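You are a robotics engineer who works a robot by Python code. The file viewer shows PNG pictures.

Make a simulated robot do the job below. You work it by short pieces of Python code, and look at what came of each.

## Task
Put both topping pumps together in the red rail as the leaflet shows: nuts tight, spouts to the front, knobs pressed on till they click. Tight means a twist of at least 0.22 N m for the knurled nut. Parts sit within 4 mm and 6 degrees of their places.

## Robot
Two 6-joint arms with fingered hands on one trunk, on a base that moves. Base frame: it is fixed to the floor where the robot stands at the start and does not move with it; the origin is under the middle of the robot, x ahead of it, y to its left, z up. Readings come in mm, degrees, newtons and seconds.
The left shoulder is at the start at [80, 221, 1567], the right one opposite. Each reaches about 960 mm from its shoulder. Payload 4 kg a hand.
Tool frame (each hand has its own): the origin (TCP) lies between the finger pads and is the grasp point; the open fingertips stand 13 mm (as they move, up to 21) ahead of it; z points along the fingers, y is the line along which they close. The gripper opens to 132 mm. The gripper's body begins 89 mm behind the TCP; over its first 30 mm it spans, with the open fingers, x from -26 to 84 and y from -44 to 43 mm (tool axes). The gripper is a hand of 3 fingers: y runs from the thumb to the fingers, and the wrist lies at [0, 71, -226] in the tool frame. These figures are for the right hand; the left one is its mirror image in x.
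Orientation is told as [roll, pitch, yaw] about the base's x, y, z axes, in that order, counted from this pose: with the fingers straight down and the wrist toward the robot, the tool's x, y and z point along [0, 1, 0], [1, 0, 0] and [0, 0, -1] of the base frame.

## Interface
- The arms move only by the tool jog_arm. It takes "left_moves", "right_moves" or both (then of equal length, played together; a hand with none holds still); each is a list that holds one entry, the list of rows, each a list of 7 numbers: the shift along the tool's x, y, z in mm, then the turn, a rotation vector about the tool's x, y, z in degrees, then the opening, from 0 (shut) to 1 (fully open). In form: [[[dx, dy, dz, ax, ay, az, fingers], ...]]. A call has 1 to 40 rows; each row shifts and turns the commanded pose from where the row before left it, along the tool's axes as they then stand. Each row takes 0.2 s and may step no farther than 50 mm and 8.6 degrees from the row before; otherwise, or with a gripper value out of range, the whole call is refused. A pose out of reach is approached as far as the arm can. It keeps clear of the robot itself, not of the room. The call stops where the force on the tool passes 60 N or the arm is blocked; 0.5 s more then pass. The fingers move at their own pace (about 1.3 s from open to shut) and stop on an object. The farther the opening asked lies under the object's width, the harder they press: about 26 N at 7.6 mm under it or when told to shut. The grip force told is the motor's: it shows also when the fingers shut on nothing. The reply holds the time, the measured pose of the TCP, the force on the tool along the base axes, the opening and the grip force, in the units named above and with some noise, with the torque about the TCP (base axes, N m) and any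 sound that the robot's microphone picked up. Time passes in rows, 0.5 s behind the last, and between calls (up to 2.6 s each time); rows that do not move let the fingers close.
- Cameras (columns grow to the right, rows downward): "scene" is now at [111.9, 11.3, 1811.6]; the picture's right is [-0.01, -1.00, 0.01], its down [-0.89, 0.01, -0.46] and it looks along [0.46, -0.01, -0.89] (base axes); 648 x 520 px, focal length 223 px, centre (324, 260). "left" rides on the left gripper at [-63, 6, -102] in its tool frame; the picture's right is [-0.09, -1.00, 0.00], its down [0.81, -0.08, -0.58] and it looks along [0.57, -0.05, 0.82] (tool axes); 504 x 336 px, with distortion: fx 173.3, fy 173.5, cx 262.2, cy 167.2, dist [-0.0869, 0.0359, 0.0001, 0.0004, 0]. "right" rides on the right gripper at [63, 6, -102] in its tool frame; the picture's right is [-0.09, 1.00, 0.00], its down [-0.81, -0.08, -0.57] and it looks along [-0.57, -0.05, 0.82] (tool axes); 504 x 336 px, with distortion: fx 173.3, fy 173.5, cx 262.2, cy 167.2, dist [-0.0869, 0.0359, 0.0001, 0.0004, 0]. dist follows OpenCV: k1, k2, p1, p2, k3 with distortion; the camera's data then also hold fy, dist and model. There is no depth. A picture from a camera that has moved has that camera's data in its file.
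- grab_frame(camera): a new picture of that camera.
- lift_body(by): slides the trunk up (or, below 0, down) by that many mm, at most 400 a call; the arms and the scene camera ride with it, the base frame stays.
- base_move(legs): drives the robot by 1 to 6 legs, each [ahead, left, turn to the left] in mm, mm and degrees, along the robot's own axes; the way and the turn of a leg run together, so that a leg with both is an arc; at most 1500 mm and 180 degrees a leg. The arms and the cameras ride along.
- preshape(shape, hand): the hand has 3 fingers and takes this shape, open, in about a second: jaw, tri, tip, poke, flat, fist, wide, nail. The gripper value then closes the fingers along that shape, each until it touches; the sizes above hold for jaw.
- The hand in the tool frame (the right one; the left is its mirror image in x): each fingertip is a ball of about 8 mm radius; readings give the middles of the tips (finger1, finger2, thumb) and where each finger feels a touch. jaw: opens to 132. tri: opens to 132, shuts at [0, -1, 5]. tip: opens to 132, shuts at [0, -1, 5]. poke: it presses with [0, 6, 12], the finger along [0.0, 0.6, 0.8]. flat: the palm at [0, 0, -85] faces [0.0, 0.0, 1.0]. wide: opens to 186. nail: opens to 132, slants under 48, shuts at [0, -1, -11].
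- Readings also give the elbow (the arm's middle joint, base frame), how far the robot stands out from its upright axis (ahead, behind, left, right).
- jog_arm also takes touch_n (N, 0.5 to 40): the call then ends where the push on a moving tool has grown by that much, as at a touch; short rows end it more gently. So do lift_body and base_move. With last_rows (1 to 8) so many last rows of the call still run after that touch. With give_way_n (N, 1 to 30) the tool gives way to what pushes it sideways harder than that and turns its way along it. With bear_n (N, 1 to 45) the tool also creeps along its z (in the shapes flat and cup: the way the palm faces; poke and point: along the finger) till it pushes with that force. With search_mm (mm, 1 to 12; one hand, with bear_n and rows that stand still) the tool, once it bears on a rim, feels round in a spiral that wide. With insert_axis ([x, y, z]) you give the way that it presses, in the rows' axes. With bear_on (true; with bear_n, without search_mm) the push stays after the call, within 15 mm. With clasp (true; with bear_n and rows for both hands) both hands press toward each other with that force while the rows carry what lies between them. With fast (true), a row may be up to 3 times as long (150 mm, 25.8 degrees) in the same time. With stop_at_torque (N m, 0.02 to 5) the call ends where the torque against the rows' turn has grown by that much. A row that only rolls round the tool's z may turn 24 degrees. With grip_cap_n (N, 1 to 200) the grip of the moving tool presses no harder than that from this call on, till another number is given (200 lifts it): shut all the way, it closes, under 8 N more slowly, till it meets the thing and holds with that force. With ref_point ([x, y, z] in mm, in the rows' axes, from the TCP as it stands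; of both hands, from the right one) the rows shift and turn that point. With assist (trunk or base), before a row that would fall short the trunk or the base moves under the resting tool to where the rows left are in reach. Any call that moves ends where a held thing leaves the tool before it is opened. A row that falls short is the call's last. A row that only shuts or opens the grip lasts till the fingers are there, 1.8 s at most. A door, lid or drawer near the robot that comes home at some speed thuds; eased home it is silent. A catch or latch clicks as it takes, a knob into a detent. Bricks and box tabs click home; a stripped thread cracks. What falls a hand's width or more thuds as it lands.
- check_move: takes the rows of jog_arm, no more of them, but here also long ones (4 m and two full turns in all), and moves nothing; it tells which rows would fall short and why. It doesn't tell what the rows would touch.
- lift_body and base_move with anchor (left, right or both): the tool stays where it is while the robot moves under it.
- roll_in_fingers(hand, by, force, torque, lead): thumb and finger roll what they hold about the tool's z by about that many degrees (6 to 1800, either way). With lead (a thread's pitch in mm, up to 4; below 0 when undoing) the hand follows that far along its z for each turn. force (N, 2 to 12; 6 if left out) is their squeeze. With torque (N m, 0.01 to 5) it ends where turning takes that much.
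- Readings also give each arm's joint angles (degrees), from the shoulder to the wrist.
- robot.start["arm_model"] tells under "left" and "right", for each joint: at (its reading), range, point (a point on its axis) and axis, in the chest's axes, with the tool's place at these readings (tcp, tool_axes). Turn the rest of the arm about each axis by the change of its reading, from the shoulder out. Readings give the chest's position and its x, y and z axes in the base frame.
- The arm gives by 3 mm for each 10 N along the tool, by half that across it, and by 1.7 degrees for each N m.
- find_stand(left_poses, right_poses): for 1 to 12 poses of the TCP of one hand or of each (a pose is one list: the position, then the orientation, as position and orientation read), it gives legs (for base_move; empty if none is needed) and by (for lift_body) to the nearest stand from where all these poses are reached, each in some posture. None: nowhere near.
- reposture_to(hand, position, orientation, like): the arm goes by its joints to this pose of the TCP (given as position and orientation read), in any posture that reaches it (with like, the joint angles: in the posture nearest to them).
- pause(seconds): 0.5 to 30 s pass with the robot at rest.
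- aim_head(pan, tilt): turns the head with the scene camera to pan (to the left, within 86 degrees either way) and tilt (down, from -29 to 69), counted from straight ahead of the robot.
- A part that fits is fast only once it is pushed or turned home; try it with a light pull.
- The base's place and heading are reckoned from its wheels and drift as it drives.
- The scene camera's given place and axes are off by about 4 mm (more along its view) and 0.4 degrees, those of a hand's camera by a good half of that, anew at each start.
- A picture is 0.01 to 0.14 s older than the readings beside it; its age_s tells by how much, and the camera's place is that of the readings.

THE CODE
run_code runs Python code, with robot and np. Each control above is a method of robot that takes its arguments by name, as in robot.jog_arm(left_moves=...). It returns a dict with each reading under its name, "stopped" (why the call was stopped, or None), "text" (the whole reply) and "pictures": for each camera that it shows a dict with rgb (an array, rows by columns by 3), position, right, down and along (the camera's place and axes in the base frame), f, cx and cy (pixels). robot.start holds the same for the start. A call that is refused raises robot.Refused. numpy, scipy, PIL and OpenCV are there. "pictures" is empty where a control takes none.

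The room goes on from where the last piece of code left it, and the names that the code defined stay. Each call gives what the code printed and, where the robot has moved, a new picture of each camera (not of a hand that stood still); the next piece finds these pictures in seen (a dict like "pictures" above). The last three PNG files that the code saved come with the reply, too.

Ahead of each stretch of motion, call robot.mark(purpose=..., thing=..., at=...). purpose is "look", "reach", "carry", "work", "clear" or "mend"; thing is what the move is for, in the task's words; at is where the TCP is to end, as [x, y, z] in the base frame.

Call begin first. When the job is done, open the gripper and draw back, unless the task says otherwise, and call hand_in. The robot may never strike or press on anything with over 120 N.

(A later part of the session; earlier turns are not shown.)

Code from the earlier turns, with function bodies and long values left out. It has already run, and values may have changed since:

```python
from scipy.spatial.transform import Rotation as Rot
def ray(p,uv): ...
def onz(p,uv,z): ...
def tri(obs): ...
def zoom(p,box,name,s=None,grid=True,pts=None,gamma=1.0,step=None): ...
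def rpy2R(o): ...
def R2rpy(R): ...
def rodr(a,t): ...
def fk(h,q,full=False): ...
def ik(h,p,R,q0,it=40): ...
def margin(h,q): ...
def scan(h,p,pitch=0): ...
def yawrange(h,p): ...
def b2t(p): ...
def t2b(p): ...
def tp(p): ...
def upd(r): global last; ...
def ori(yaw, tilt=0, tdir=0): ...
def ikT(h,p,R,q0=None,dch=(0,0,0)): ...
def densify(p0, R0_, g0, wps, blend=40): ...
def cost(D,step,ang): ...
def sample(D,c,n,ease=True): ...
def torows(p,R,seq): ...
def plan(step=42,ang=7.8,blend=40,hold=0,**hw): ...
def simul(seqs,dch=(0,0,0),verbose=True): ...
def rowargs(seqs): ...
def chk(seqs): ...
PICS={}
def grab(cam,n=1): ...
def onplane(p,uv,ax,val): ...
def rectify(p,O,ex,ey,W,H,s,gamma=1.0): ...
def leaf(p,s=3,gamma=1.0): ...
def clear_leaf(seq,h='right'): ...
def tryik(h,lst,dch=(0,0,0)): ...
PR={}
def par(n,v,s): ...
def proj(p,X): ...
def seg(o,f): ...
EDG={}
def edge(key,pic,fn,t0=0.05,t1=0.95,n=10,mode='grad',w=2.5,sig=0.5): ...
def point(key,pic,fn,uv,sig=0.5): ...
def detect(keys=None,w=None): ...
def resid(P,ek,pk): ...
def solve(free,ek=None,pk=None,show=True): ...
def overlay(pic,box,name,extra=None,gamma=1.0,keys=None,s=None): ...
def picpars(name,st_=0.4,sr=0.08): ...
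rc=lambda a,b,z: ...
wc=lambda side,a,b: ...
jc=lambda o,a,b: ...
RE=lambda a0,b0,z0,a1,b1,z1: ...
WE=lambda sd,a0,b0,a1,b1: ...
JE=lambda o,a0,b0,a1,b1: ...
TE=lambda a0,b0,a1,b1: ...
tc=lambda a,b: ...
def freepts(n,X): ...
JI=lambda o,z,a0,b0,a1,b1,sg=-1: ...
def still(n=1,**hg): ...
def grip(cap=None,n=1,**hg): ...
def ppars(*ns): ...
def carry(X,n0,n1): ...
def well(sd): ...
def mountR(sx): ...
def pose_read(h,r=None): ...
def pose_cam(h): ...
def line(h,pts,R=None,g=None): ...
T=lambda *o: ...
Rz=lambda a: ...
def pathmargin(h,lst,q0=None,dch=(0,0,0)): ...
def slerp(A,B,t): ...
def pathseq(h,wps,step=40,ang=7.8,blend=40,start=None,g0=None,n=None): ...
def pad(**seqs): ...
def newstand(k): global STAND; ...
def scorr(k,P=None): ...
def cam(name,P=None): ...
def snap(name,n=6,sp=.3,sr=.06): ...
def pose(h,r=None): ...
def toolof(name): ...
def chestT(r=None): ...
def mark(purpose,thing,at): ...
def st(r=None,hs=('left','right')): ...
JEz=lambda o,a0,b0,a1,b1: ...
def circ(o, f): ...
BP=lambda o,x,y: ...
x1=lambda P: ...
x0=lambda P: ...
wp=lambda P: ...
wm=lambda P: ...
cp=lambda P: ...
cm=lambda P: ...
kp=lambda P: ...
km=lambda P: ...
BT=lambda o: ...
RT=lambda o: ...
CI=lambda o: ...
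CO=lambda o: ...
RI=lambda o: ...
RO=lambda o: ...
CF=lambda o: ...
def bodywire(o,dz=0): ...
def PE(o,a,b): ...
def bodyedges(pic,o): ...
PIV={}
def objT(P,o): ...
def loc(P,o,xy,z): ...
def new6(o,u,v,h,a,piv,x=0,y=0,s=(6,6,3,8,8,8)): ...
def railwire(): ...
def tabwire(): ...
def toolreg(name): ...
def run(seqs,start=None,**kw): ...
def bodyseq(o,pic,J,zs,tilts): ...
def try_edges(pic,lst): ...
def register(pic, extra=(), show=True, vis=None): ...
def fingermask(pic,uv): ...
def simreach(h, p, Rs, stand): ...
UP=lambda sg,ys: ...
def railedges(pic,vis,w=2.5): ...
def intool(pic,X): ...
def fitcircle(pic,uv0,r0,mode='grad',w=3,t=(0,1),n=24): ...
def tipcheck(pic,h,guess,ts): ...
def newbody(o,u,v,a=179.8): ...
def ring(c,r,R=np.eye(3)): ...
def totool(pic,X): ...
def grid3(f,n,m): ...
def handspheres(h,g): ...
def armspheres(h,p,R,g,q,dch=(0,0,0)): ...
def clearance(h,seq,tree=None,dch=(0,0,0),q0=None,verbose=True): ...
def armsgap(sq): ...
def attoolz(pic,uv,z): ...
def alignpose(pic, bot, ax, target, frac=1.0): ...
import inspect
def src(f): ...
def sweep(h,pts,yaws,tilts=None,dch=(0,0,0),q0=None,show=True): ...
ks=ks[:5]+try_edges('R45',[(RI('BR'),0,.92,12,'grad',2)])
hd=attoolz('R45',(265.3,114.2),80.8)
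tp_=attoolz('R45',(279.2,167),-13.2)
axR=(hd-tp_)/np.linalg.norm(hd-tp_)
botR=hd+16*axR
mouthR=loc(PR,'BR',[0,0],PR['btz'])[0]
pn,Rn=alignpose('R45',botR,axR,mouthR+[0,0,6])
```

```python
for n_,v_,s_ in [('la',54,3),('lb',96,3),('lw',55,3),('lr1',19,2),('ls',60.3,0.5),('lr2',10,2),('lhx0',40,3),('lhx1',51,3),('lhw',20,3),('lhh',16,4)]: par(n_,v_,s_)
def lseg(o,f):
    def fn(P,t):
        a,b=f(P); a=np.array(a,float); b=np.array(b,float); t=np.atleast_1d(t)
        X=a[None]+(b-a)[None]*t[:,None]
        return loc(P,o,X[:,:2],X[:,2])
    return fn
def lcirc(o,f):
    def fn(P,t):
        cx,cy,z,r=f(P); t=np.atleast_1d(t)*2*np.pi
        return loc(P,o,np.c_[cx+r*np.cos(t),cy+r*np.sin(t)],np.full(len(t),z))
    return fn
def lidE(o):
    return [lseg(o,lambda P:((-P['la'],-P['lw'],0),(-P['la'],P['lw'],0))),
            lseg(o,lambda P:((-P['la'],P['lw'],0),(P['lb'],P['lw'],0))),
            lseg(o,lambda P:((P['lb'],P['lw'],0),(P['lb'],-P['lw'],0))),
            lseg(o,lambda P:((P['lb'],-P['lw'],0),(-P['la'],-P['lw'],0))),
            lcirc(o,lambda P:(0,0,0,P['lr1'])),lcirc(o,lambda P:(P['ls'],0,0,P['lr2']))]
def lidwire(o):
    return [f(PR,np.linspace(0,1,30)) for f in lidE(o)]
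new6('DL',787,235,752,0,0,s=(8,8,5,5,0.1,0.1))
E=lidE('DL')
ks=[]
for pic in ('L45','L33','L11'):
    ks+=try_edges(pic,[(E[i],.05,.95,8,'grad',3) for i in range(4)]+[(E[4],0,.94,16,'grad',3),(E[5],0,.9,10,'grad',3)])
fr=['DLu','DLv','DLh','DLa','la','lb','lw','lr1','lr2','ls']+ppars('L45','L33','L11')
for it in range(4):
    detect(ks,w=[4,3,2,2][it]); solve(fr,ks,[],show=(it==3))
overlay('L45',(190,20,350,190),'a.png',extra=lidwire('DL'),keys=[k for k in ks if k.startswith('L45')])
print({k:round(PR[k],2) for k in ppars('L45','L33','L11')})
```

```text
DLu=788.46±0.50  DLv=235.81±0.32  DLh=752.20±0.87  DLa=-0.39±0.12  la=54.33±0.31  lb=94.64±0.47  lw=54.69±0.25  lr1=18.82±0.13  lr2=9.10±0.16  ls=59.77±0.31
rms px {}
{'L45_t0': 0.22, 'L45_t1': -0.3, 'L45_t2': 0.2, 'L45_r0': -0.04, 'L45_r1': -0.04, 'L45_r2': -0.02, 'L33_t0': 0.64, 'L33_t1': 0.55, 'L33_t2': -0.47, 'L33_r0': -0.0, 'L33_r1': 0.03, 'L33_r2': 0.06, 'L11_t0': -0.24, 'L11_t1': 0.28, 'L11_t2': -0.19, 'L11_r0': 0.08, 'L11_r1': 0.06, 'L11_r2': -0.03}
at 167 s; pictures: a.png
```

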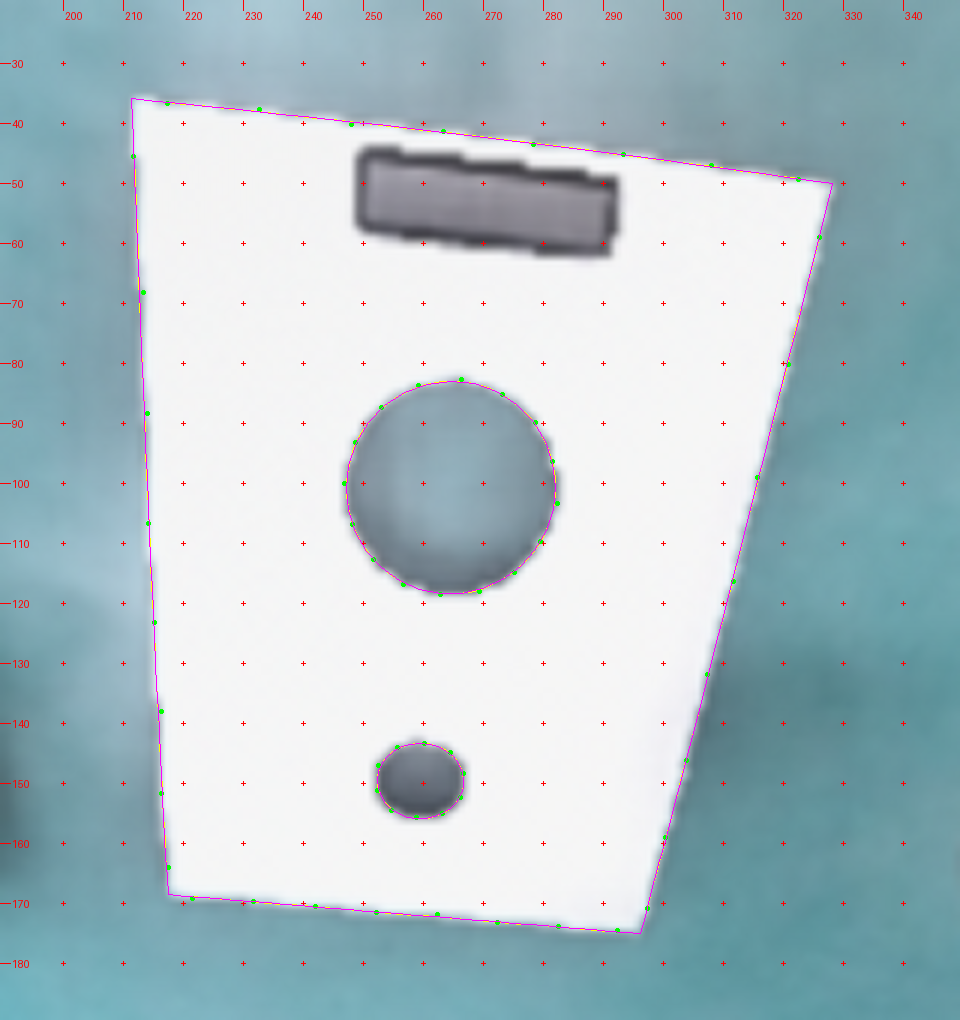

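```python
def relcmd(h,pic,pn,Rn):
    preg,Rreg=toolreg(pic); pc,Rc=pose(h)
    D=Rc@Rreg.T
    return pc+D@(pn-preg), D@Rn
pR,RR=relcmd('right','R45',pn,Rn)
cL=loc(PR,'DL',[(PR['lb']-PR['la'])/2-1,0],0)[0]
pL,RL=relcmd('left','L45',np.array([cL[0],cL[1],757.0]),ori(-90+PR['DLa']))
print(pR,R2rpy(RR),pL,R2rpy(RL))
sl=line('left',[(np.r_[pL[:2],790],25),(pL,8)],RL,1.0)['left']
sr=pathseq('right',[(pR,RR,None)],step=6,ang=2)
sq=pad(left=sl,right=sr); simul(sq)
mark('reach','left lid',pL)
run(sq,touch_n=4)
snap('L46');snap('R46')
zoom(PICS['R46'],(180,40,360,200),'a.png');zoom(PICS['L46'],(120,0,420,260),'b.png')
```

```text
[ 668.39 -178.98  986.08] [ -3.02  -4.69 165.06] [807.26 236.13 756.75] [ -0.04   0.04 -90.38]
left rows 8 min margin 36.9 at 0 [11, 13, 0, 71, -40, -78, -95] max err 0.0 end [11, 18, 0, 52, -43, -68, -85]
right rows 8 min margin 22.2 at 0 [-40, -6, 0, 124, -32, -93, -133] max err 0.0 end [-36, -6, 0, 122, -25, -90, -134]
left p [807.6 235.1 758. ] rpy [ -0.1   0.  -90.4] F [0.4 0.6 0.5] T [-0.02 -0.   -0.01] w 131.8 gf 0.0 q [10, 16, 0, 57, -42, -70, -86] touch None
right p [ 668.5 -181.5  986.2] rpy [ -2.8  -4.7 164.9] F [ 0.  -0.5 -1.1] T [ 0.02  0.   -0.02] w 0.3 gf 4.3 q [-36, -8, 0, 125, -25, -90, -134] touch [[4.4, 8.4, 2.7], [-5.5, 11.1, 5.1], [0.2, 3.3, 4.3]]
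t 171.8 stopped None chest z 1480.9
at 172 s; pictures: scene, right, left, a.png, b.png
```

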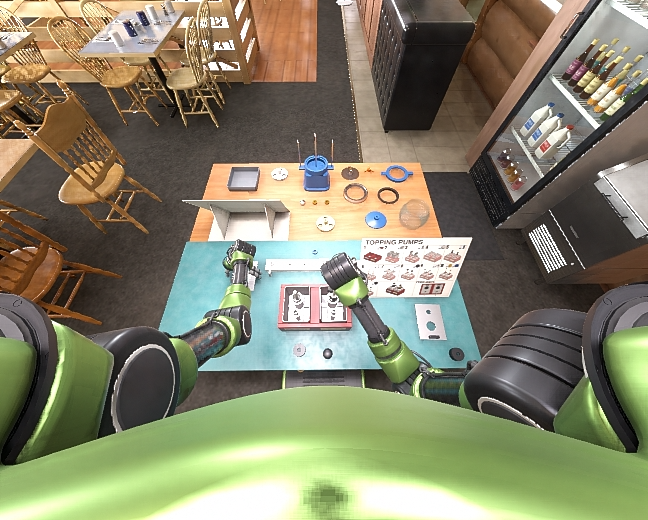

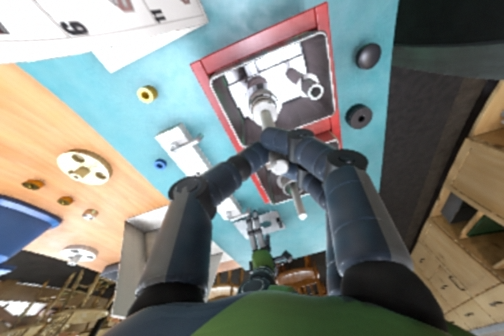

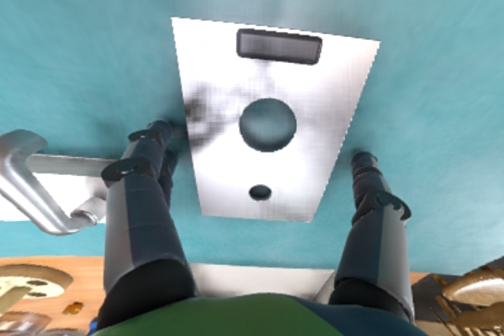

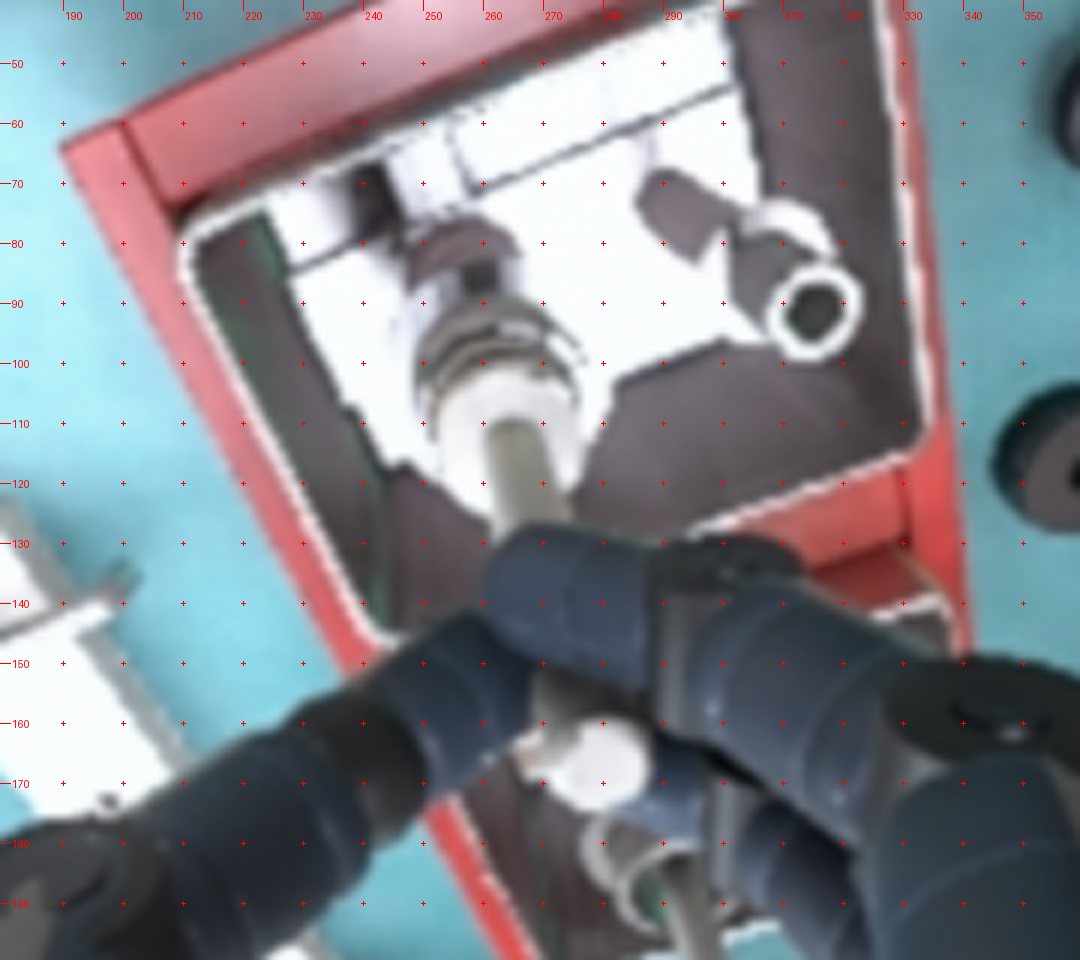

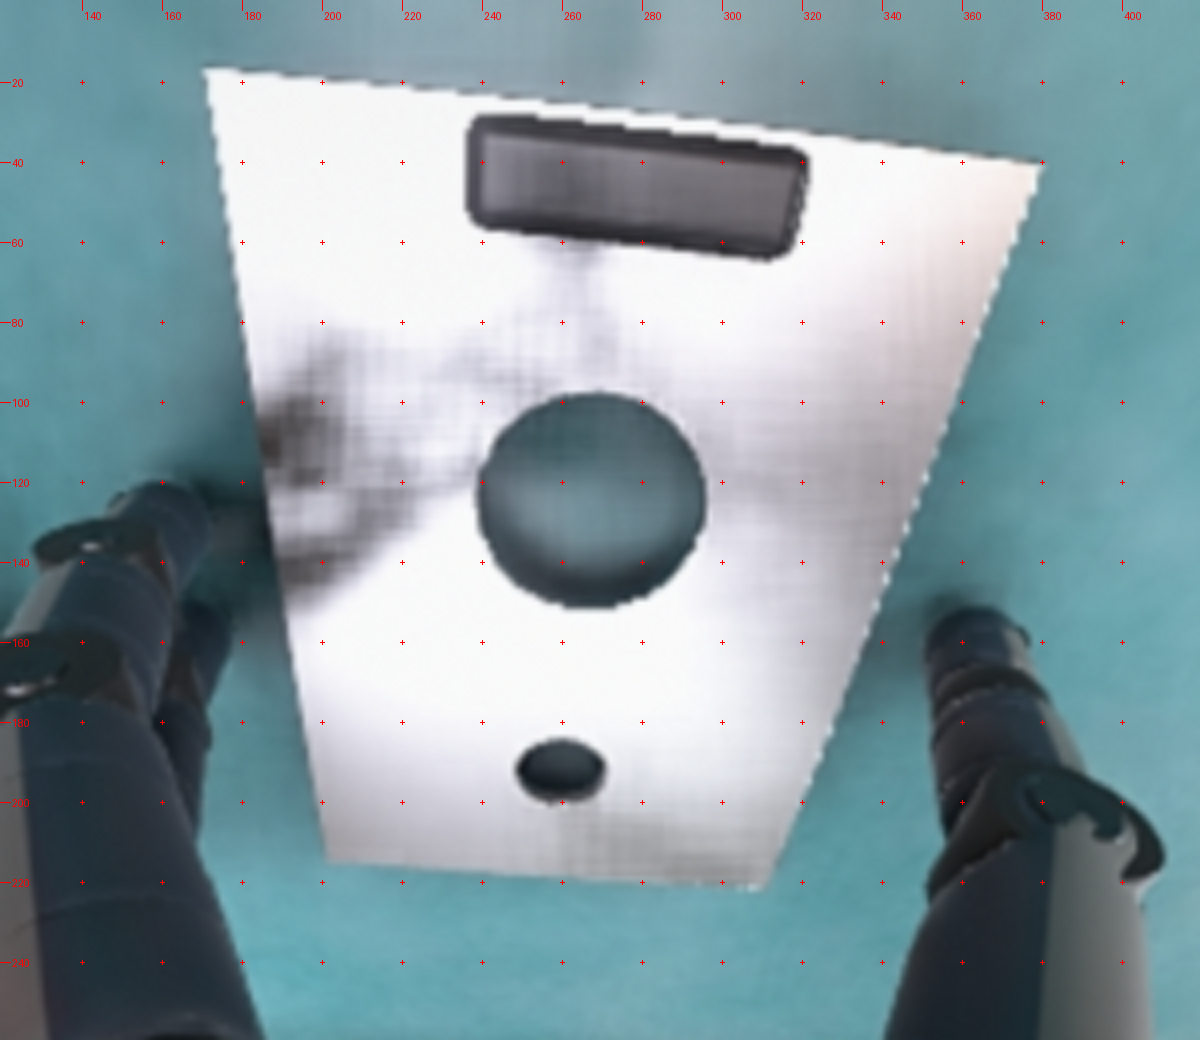

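```python
for k in ppars('R46'): PR[k]=PR[k.replace('R46','R45')]
ks=railedges('R46',[(0,.6,.98,8),(1,.05,.95,10),(2,.7,.98,8),(8,.15,.85,8),(10,.15,.85,8)],3)+try_edges('R46',[(RI('BR'),0,.92,12,'grad',2)])
for it in range(4):
    detect(ks,w=[4,3,2,2][it]); solve(ppars('R46'),ks,[],show=(it==3))
print({k:round(PR[k],2) for k in ppars('R46')})
hd=attoolz('R46',(265.0,114.0),80.8); tp_=attoolz('R46',(279.0,166.7),-13.2)
axR=(hd-tp_)/np.linalg.norm(hd-tp_); botR=hd+16*axR
print('mouth',mouthR,'bot',totool('R46',botR),totool('R46',botR+axR*100)-totool('R46',botR))
overlay('R46',(235,75,330,180),'a.png',extra=[ring(mouthR,15),ring(mouthR,18),totool('R46',ring(hd,14.2)),totool('R46',ring(botR,14.2)),totool('R46',ring(tp_,5.2))],keys=ks,gamma=2)
zoom(PICS['R46'],(235,75,300,135),'c.png',gamma=3)
kl=try_edges('L46',[(E[i],.05,.95,8,'grad',3) for i in range(4)]+[(E[4],0,.94,16,'grad',3),(E[5],0,.9,10,'grad',3)])
ka=kl+[k for k in EDG if k.startswith('L45_')]
for it in range(4):
    detect(kl,w=[5,3,2,2][it]); solve(['la','lb','lw','lr1','lr2','ls','DLu','DLv','DLh','DLa']+ppars('L46','L45'),ka,[],show=(it==3))
print({k:round(PR[k],2) for k in ppars('L46','L45')})
print('lid centre in tool',intool('L46',loc(PR,'DL',[(PR['lb']-PR['la'])/2,0],0)))
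```

```text
rms px {'R46_5x': 0.73}
{'R46_t0': 1.02, 'R46_t1': 1.19, 'R46_t2': -0.39, 'R46_r0': -0.24, 'R46_r1': -0.08, 'R46_r2': -0.06}
mouth [ 660.51 -174.56  883.55] bot [[ 660.47 -176.11  889.79]] [[  -0.06   -0.14 -100.  ]]
la=54.35±0.32  lb=94.80±0.52  lw=54.70±0.30  lr1=19.13±0.13  lr2=9.42±0.14  ls=59.90±0.33  DLu=788.11±0.36  DLv=236.12±0.26  DLh=751.69±0.78  DLa=-0.38±0.09
rms px {}
{'L46_t0': 0.04, 'L46_t1': 0.13, 'L46_t2': -0.12, 'L46_r0': -0.01, 'L46_r1': 0.0, 'L46_r2': -0.0, 'L45_t0': -0.04, 'L45_t1': -0.14, 'L45_t2': 0.12, 'L45_r0': -0.0, 'L45_r1': -0.02, 'L45_r2': -0.01}
lid centre in tool [[ 0.68 -0.75  6.19]]
at 172 s; pictures: a.png, c.png
```

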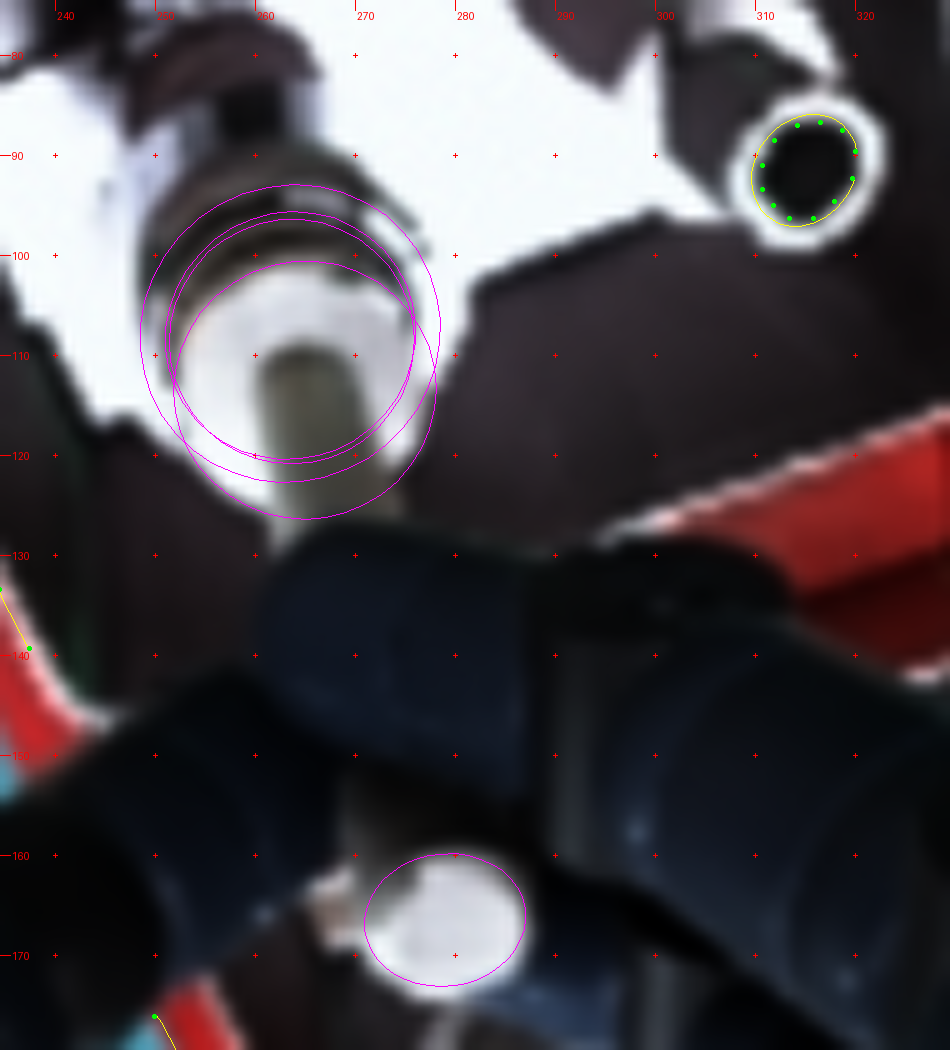

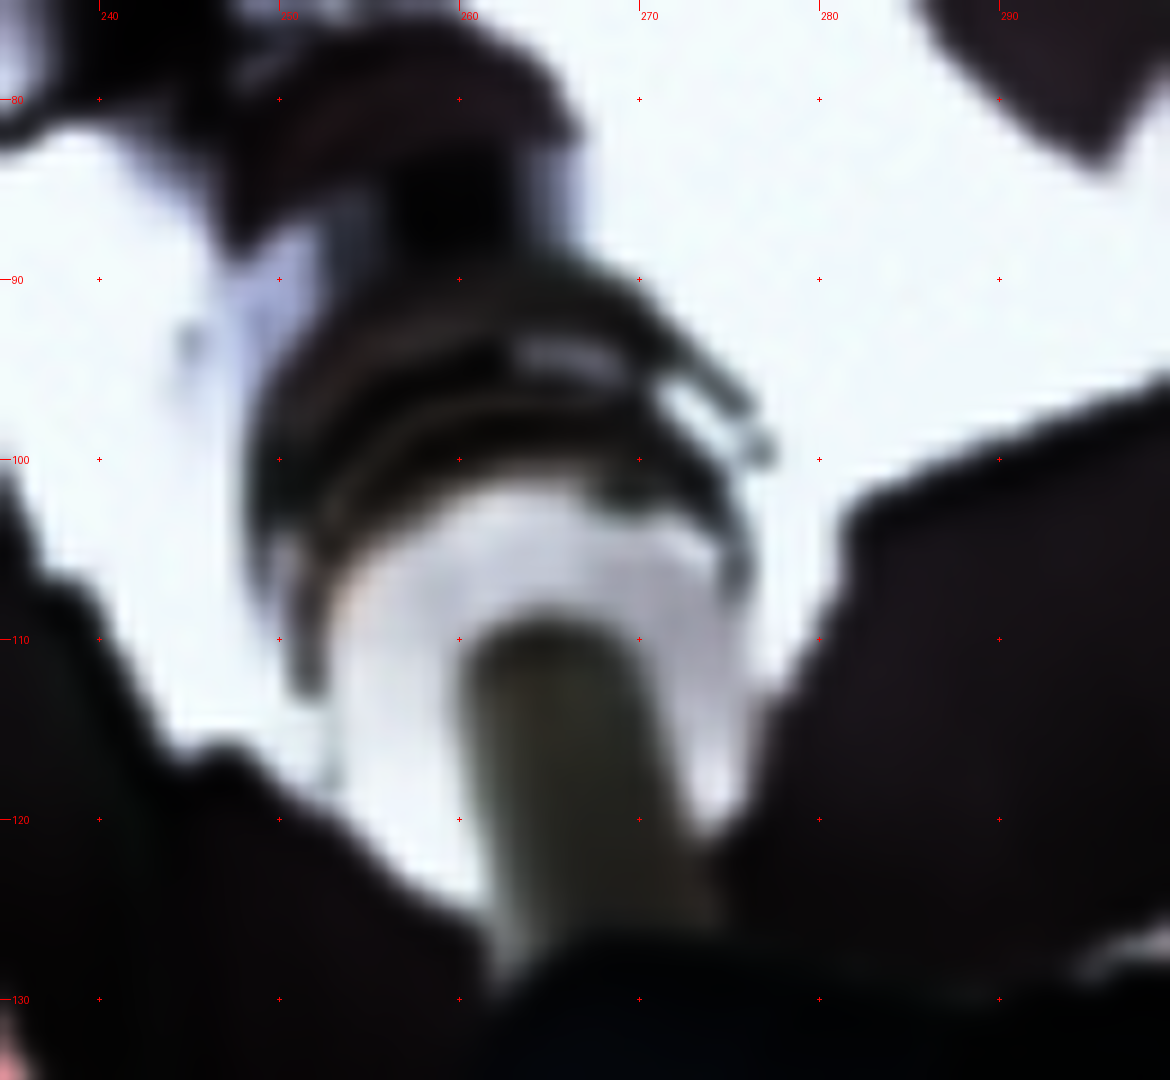

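```python
pl,Rl=pose('left'); pr,Rr=pose('right')
d=np.array([0,1.4,0])
sr=line('right',[(pr+d+[0,0,-2],3),(pr+d+[0,0,-14],3),(pr+d+[0,0,-53],5)])['right']
sl=[(pl+[0.3,0.5,-2.3],Rl,1.0)]
mark('carry','piston into right barrel',pr+d+[0,0,-53])
run(pad(left=sl,right=sr),touch_n=3)
snap('R47');snap('L47')
zoom(PICS['R47'],(180,40,360,200),'a.png')
```

```text
left p [807.2 235.3 755.1] rpy [ -0.2   0.  -90.5] F [-0.9  0.6 -0.1] T [ 0.    0.   -0.02] w 131.8 gf 0.1 q [10, 16, 0, 56, -42, -69, -85] touch None
right p [ 668.  -176.3  931.8] rpy [ -2.8  -4.9 164.9] F [-0.5 -0.2 -0.9] T [ 0.03 -0.02 -0.06] w 0.3 gf 5.3 q [-36, -10, 0, 117, -26, -82, -130] touch [[5.0, 8.2, 2.9], [-6.3, 10.9, 5.3], [-0.1, 3.6, 3.1]]
t 175.2 stopped None chest z 1480.9
at 175 s; pictures: scene, right, a.png
```

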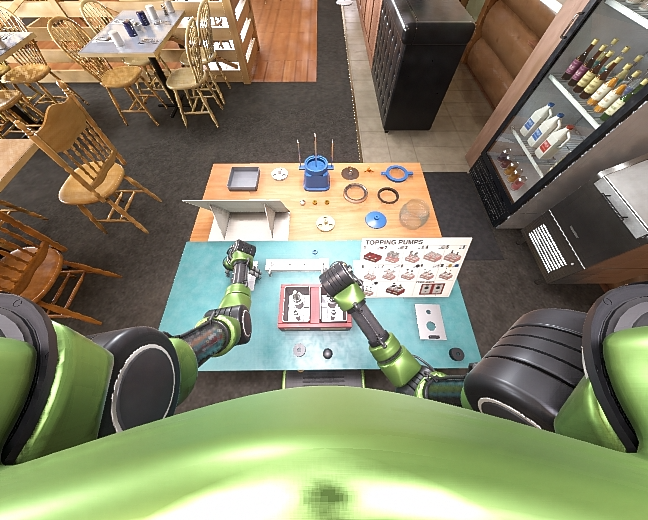

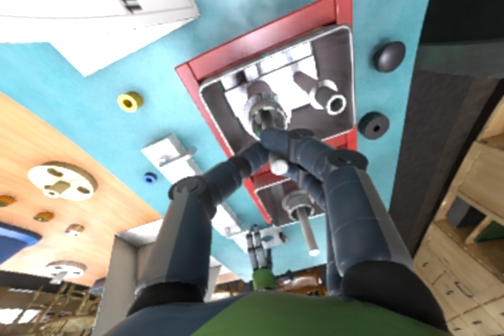

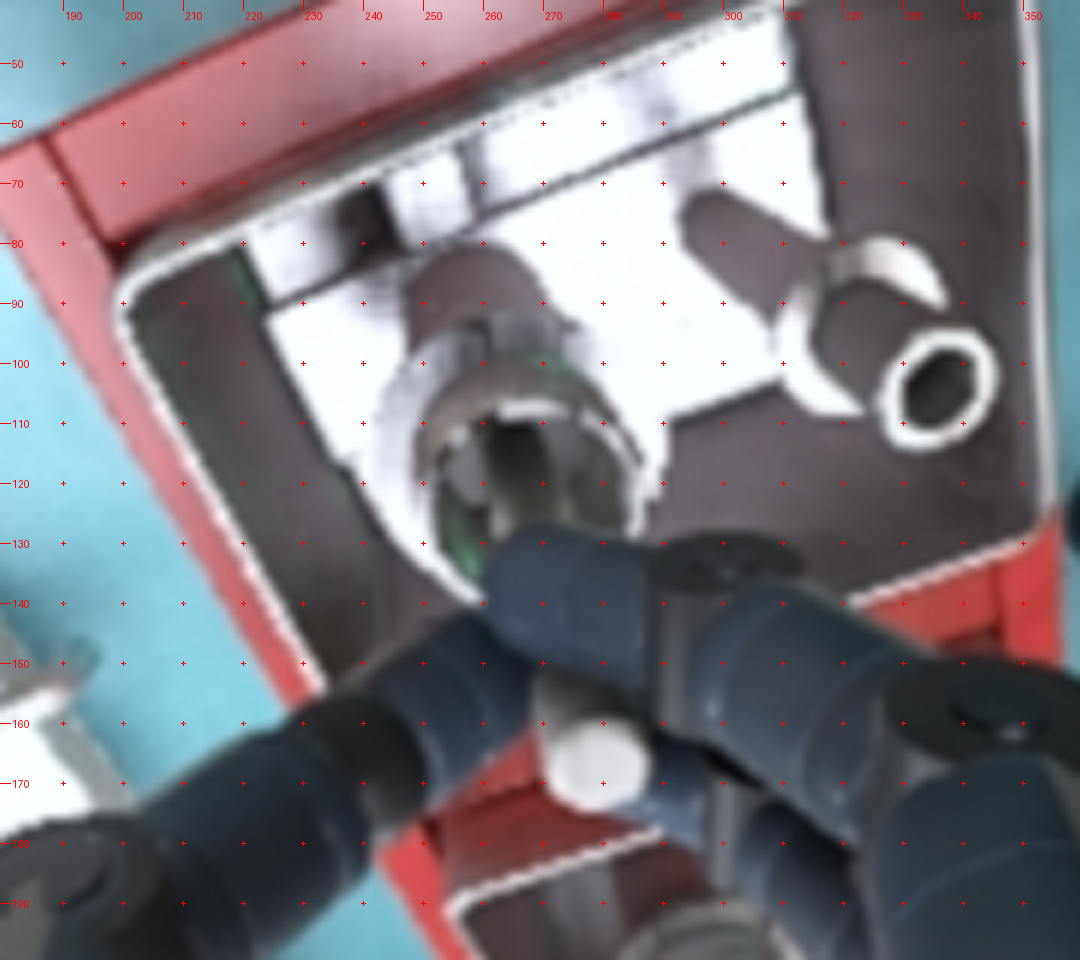

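```python
mark('reach','left lid',pose('left')[0])
grip(cap=18,left=0.0,right=0.28)
snap('L48');snap('R48')
zoom(PICS['L48'],(120,0,420,260),'a.png');zoom(PICS['R48'],(180,40,360,200),'b.png')
```

```text
left p [807.2 235.4 755.1] rpy [ -0.2   0.  -90.5] F [-0.1 -0.1 -0.1] T [0.01 0.03 0.02] w 106.3 gf 18.5 q [10, 16, 0, 56, -42, -69, -85] touch [[-12.1, 53.9, 3.9], [11.7, 54.0, 5.7], [0.2, -55.9, 5.3]]
right p [ 667.7 -176.5  931.6] rpy [ -2.8  -4.8 165. ] F [-0.   0.2 -0.2] T [ 0.01 -0.02  0.03] w 36.9 gf 0.0 q [-36, -10, 0, 117, -26, -81, -130] touch None
t 176.8 stopped None chest z 1480.9
left tips [[-11.9, 59.5, 5.5], [11.2, 59.3, 6.0], [0.7, -62.4, 3.6]]
right tips [[12.2, 26.4, 5.2], [-12.1, 26.9, 5.2], [-0.2, -27.8, 4.6]]
at 177 s; pictures: scene, right, left, a.png, b.png
```

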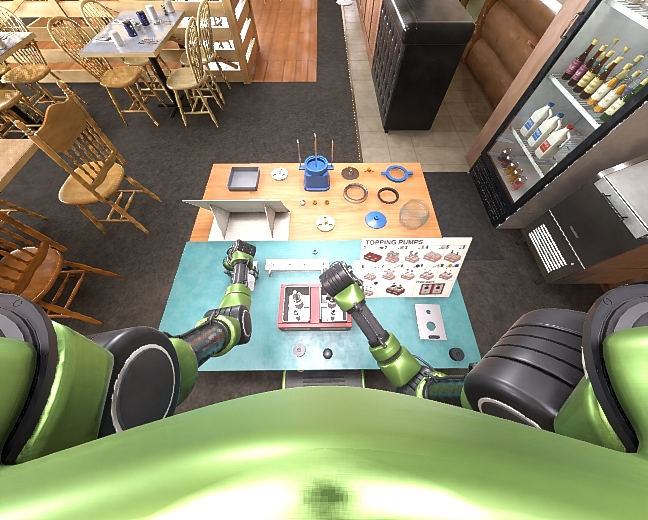

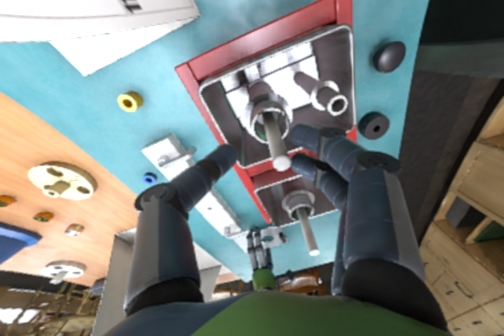

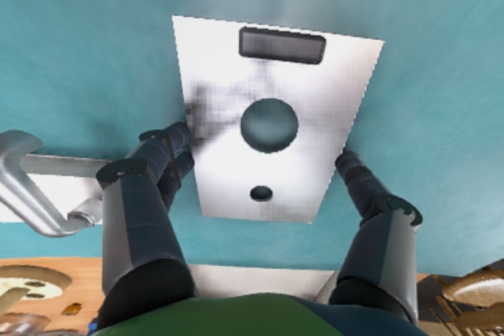

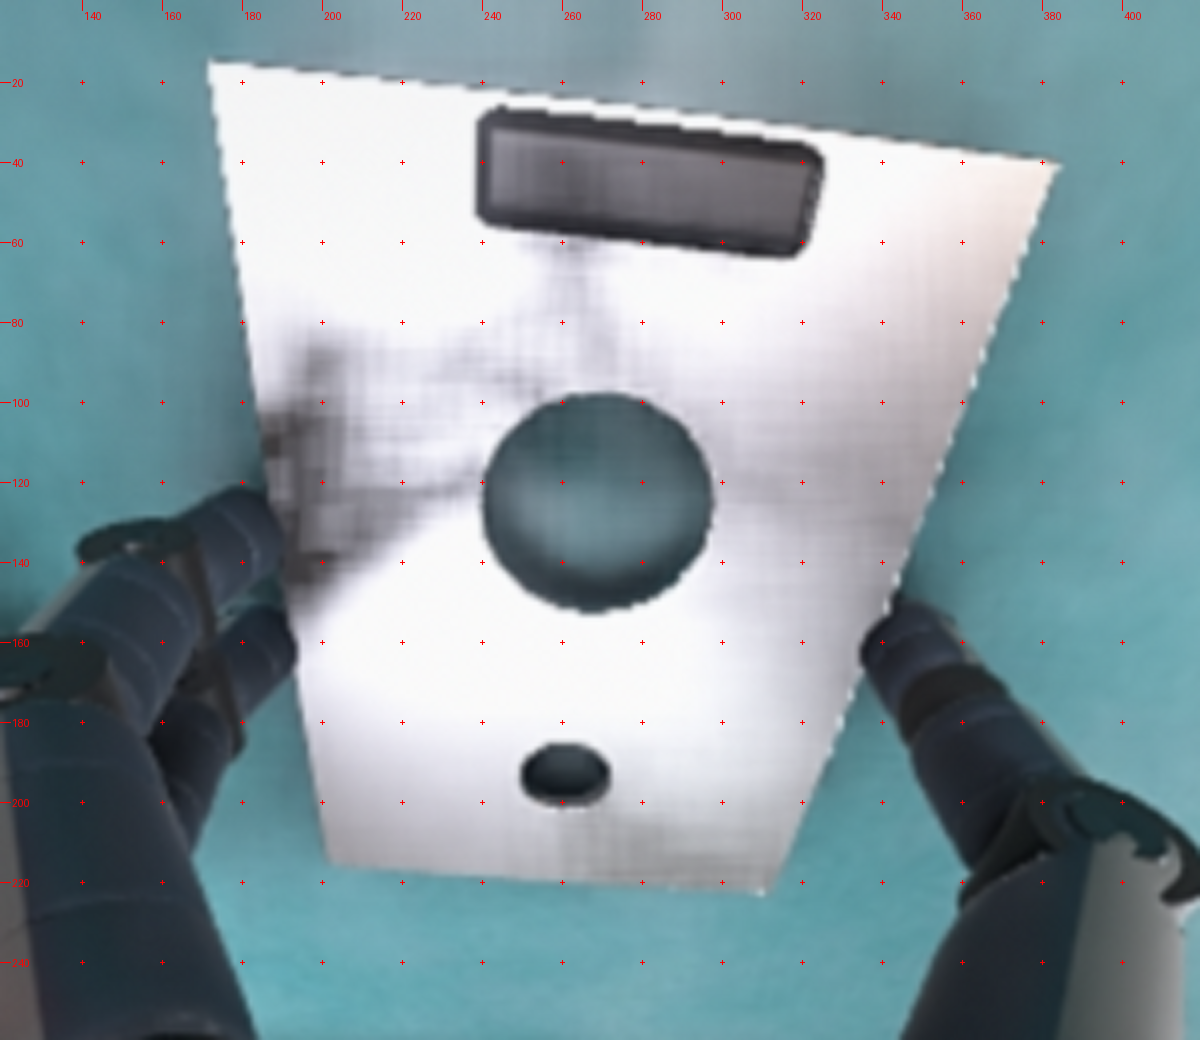

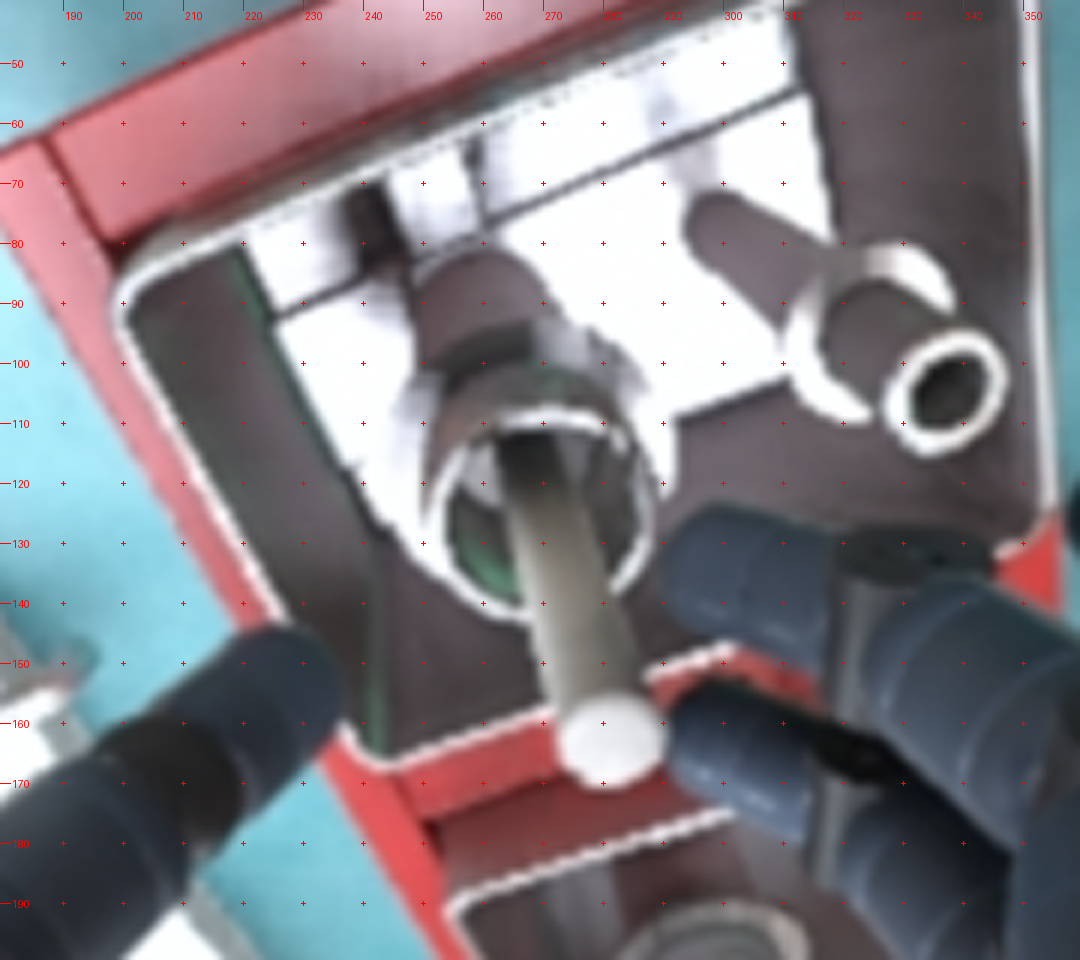

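```python
from scipy.interpolate import PchipInterpolator as PC
def spline_seq(keys,n,g,tdirf):
    # keys: rows s,u,v,z,yaw,tilt
    K=np.array(keys,float); f=PC(K[:,0],K[:,1:],axis=0)
    out=[]
    for s in np.linspace(0,1,n+1)[1:]:
        u,v,z,y,t=f(s); p=np.array([u,v,z]); out.append((p,ori(y,t,tdirf(p)),g))
    return out
SH={'left':np.array([358,86.]),'right':np.array([358,-356.])}
def tdirf(h): return lambda p: np.degrees(np.arctan2(*(p[:2]-SH[h])[::-1]))
def steps(h,seq):
    p0,R0=pose(h); o=[]
    for p,R,g in seq:
        o.append((np.linalg.norm(p-p0),np.degrees(Rot.from_matrix(R0.T@R).magnitude()))); p0,R0=p,R
    return np.array(o)
OBS=[(660.4,-30.5,8,947),(660.5,-175,8,947),(600,-31,10,894),(600,-175,10,894),(858,100,12,816),(830,100,12,816),(800,100,12,816),(858,-135,12,816),(810,-135,12,816)]
def lidclear(seq):
    gx,gy=np.meshgrid(np.linspace(-76,76,20),np.linspace(-70,70,19)); L=np.c_[gx.ravel(),gy.ravel(),np.full(gx.size,16.)]
    o=[]
    for p,R,g in seq:
        W=p+L@R.T; c=W[:,2].min()-741.4
        m=(abs(W[:,0]-642)<95)&(abs(W[:,1]+102.6)<150)
        if m.any(): c=min(c,W[m,2].min()-864)
        for u,v,r,z in OBS:
            m=np.hypot(W[:,0]-u,W[:,1]-v)<r+8
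            if m.any(): c=min(c,W[m,2].min()-z)
        o.append(round(c))
    return o
print(ori(0,20,0)[:,2])
pl,Rl=pose('left')
up=[(pl+[0,0,6],Rl,0.0),(pl+[0,0,18],Rl,0.0)]
keys=[(0,*(pl+[0,0,18]),-90.5,0),(0.1,805,237,800,-80,0),(0.3,795,235,825,-35,10),(0.5,775,220,865,10,19),(0.7,735,170,930,55,15),(0.85,685,75,978,80,5),(1,641,-30.5,980,90,0)]
sl=up+spline_seq(keys,30,0.0,tdirf('left'))
simul({'left':sl}); print(steps('left',sl).max(0)); print(lidclear(sl))
q=None
for p,R,g in sl[::3]:
    q,e=ikT('left',p,R,q); print(q.round().astype(int),end=' ')
```

```text
[ 0.34  0.   -0.94]
left rows 32 min margin -7.7 at 21 [21, 3, 0, 101, 23, -123, 34] max err 0.0 end [-8, -12, 0, 125, 41, -103, 111]
[29.09  8.67]
[3, 15, 26, 35, 43, 47, 49, 50, 49, 49, 50, 52, 55, 59, 65, 72, 83, 95, 102, 112, 122, 92, 106, 121, 136, 84, 88, 92, 16, 16, 17, 17]
[ 11  18   0  54 -42 -69 -86] [ 11  16   0  61 -41 -77 -86] [ 11  17   0  63 -39 -88 -74] [ 12  16   0  67 -33 -99 -53] [  14   13    0   74  -23 -107  -34] [  16    9    0   83  -10 -113  -14] [  19    7    0   91    6 -119    7] [  21    3    0  101   23 -123   34] [  19   -1    0  112   38 -122   63] [  10   -6    0  120   44 -116   89] [  -2  -11    0  125   43 -106  106]
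at 177 s; pictures: none, as the robot has not moved
```

```python
keys=[(0,*(pl+[0,0,18]),-90.5,0),(0.1,805,237,800,-80,0),(0.3,795,235,828,-36,15),(0.5,778,220,868,8,27),(0.7,738,170,935,52,25),(0.86,685,70,984,80,10),(1,641,-30.5,984,90,0)]
sl=up+spline_seq(keys,31,0.0,tdirf('left'))
pr,Rr=pose('right')
sr=[(pr+[0,0,15],Rr,0.28),(pr+[0,0,40],Rr,0.28)]
sr+=pathseq('right',[((640,-260,990),ori(150),0.5),((585,-500,900),ori(105),1.0),((585,-596,840),ori(88),1.0)],start=(pr+[0,0,40],Rr),g0=0.28,step=30,ang=5)
sq=pad(left=sl,right=sr)
simul(sq); print(steps('left',sl).max(0)); print(lidclear(sl)); print(clearance('right',sr)); print(armsgap(sq)); chk(sq)
```

```text
left rows 33 min margin -1.6 at 25 [19, -6, 0, 117, 37, -117, 57] max err 0.0 end [-8, -12, 0, 126, 41, -104, 111]
right rows 33 min margin 16.2 at 7 [-23, -21, 0, 131, -36, -90, -123] max err 0.0 end [35, -15, 0, 105, -35, -69, -116]
[27.61  8.57]
[3, 15, 26, 35, 42, 47, 49, 49, 47, 45, 44, 46, 47, 50, 54, 61, 70, 81, 94, 100, 109, 118, 104, 119, 137, 153, 84, 84, 91, 19, 21, 21, 21]
right leaflet clearance (117.4, [726.0, -194.0, 987.0], np.float64(12.0)) at row 0 margin 16.2
(117.4, np.float64(16.16351490963774))
190.1
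right hand would fall short: row 15, 16, 17, 18, 19, 20 (row 15: the arm would meet the robot's body; short by 22.0 mm and 4.0 degrees; another posture of the arm reaches the last pose; with assist the robot looks for a place from which the rows are in reach)
left fingertips at the last pose, as now bent (base frame): [[621.0, 214.0, 980.0], [598.0, 207.0, 979.0], [644.0, 93.0, 981.0]]
right fingertips at the last pose, as now bent (base frame): [[713.0, -383.0, 835.0], [736.0, -377.0, 835.0], [738.0, -434.0, 836.0]]
at 177 s; pictures: scene
```

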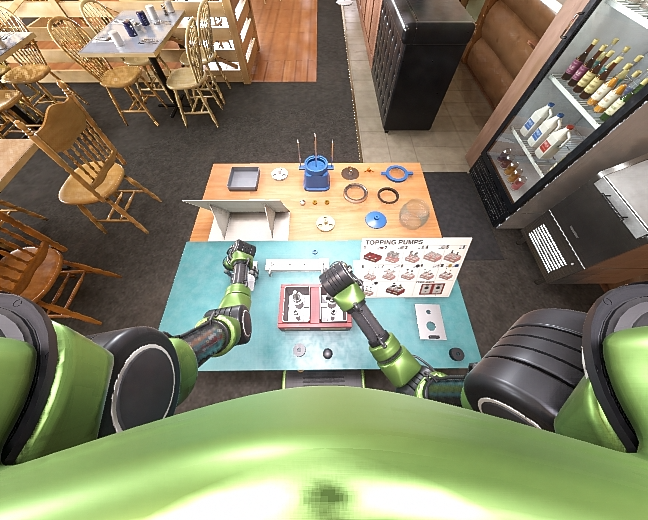

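```python
def chkq(h,wps,step=40,ang=8,start=None,full=False):
    seq=pathseq(h,wps,step=step*3,ang=ang*3,blend=10)
    seq=seq[:40]
    r=robot.check_move(**rowargs({h:seq}))
    t=r['text'] if isinstance(r,dict) else str(r)
    t=[l for l in t.split('\n') if 'fingertips' not in l]
    return ' | '.join(t)[:230 if not full else 2000], len(seq)
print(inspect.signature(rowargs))
for du,dv,dzz in ((0,0,0),(40,0,0),(70,0,0),(100,0,0),(0,0,-100),(40,0,-60),(0,60,0),(40,60,0)):
    o=np.array([du,dv,dzz])
    for z in (840,800,756):
        print((du,dv,dzz),z,chkq('right',[(np.array([700,-300,950])+o,ori(140),None),(np.array([700,-596,z])+o,ori(88),None),(np.array([585,-596,z])+o,ori(88),None)])[0][:150])
```

```text
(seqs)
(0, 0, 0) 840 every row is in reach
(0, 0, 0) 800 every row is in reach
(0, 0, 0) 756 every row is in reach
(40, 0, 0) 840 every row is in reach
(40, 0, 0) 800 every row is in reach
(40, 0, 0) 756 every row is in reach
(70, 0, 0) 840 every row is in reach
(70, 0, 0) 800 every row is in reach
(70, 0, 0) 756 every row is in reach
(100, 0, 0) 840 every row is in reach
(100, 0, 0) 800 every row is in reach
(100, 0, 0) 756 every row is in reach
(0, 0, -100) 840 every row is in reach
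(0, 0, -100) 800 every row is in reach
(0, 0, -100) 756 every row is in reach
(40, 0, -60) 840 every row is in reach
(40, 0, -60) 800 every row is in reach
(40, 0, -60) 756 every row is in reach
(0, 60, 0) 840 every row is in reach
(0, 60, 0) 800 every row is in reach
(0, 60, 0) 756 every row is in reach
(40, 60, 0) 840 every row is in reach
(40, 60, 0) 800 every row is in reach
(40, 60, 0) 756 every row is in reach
at 177 s; pictures: scene
```

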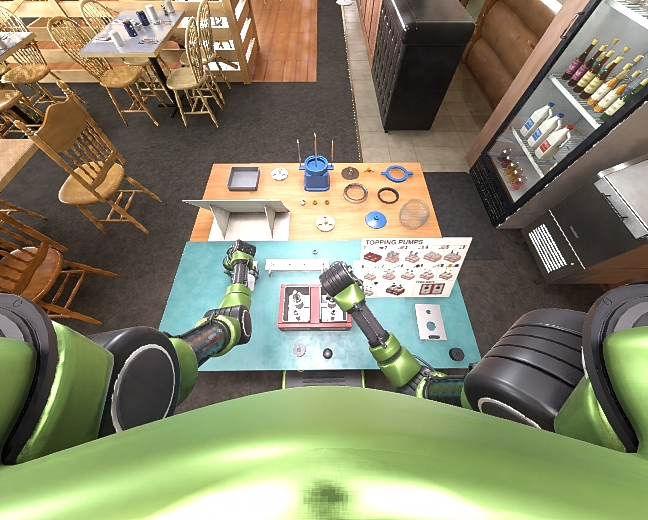

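```python
keys=[(0,*(pl+[0,0,18]),-90.5,0),(0.1,805,237,800,-80,0),(0.3,795,235,828,-36,16),(0.5,778,220,868,8,29),(0.7,738,170,933,52,29),(0.86,685,70,984,80,15),(1,641,-30.5,984,90,0)]
sl=up+spline_seq(keys,33,0.0,tdirf('left'))
sr=[(pr+[0,0,15],Rr,0.28),(pr+[0,0,40],Rr,0.28)]
sr+=pathseq('right',[((672,-260,985),ori(150),0.5),((660,-500,900),ori(105),1.0),((585,-596,840),ori(88),1.0)],start=(pr+[0,0,40],Rr),g0=0.28,step=25,ang=5)
sq=pad(left=sl,right=sr)
simul(sq); print(steps('left',sl).max(0)); print(lidclear(sl)); print(clearance('right',sr)); print(armsgap(sq))
r=robot.check_move(**rowargs(sq)); print(r['text'])
```

```text
left rows 35 min margin 2.9 at 27 [19, -10, 0, 120, 38, -112, 57] max err 0.0 end [-8, -12, 0, 126, 41, -104, 111]
right rows 35 min margin 21.2 at 6 [-25, -13, 0, 126, -34, -90, -128] max err 0.0 end [35, -15, 0, 105, -35, -69, -116]
[26.02  8.15]
[3, 15, 25, 34, 41, 46, 48, 49, 47, 45, 43, 43, 44, 46, 48, 52, 59, 68, 79, 91, 96, 102, 110, 98, 113, 131, 149, 87, 75, 80, 86, 18, 21, 21, 21]
right leaflet clearance (84.2, [687.0, -529.0, 907.0], np.float64(9.0)) at row 14 margin 21.2
(84.2, np.float64(21.1699315224798))
190.1
every row is in reach
left fingertips at the last pose, as now bent (base frame): [[621.0, 214.0, 980.0], [598.0, 207.0, 979.0], [644.0, 93.0, 980.0]]
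right fingertips at the last pose, as now bent (base frame): [[713.0, -383.0, 835.0], [736.0, -377.0, 835.0], [739.0, -434.0, 836.0]]
at 177 s; pictures: scene
```

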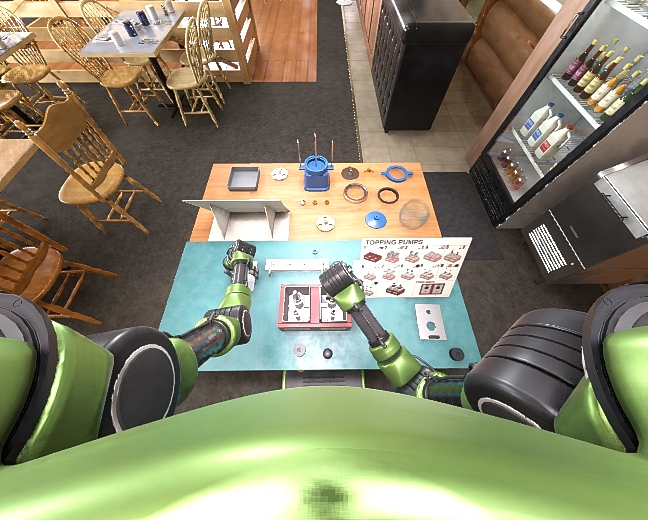

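```python
mark('carry','left lid',(641,-30.5,984))
run({'left':sl[:2],'right':sr[:2]})
snap('L49')
zoom(PICS['L49'],(120,0,420,260),'a.png')
```

```text
left p [807.3 236.  773. ] rpy [ -0.2   0.  -90.5] F [ 0.1  0.3 -3.2] T [-0.03 -0.03 -0.04] w 96.2 gf 18.7 q [10, 14, 0, 61, -42, -72, -88] touch [[-11.9, 48.6, 5.4], [11.7, 48.8, 5.6], [0.4, -60.1, 13.5]]
right p [ 668.7 -178.8  972.8] rpy [ -3.   -4.7 165. ] F [0.  0.4 0.2] T [-0.02  0.02  0.01] w 36.9 gf 0.1 q [-36, -9, 0, 123, -26, -88, -133] touch None
t 177.9 stopped None chest z 1481.3
at 178 s; pictures: scene, right, left, a.png
```

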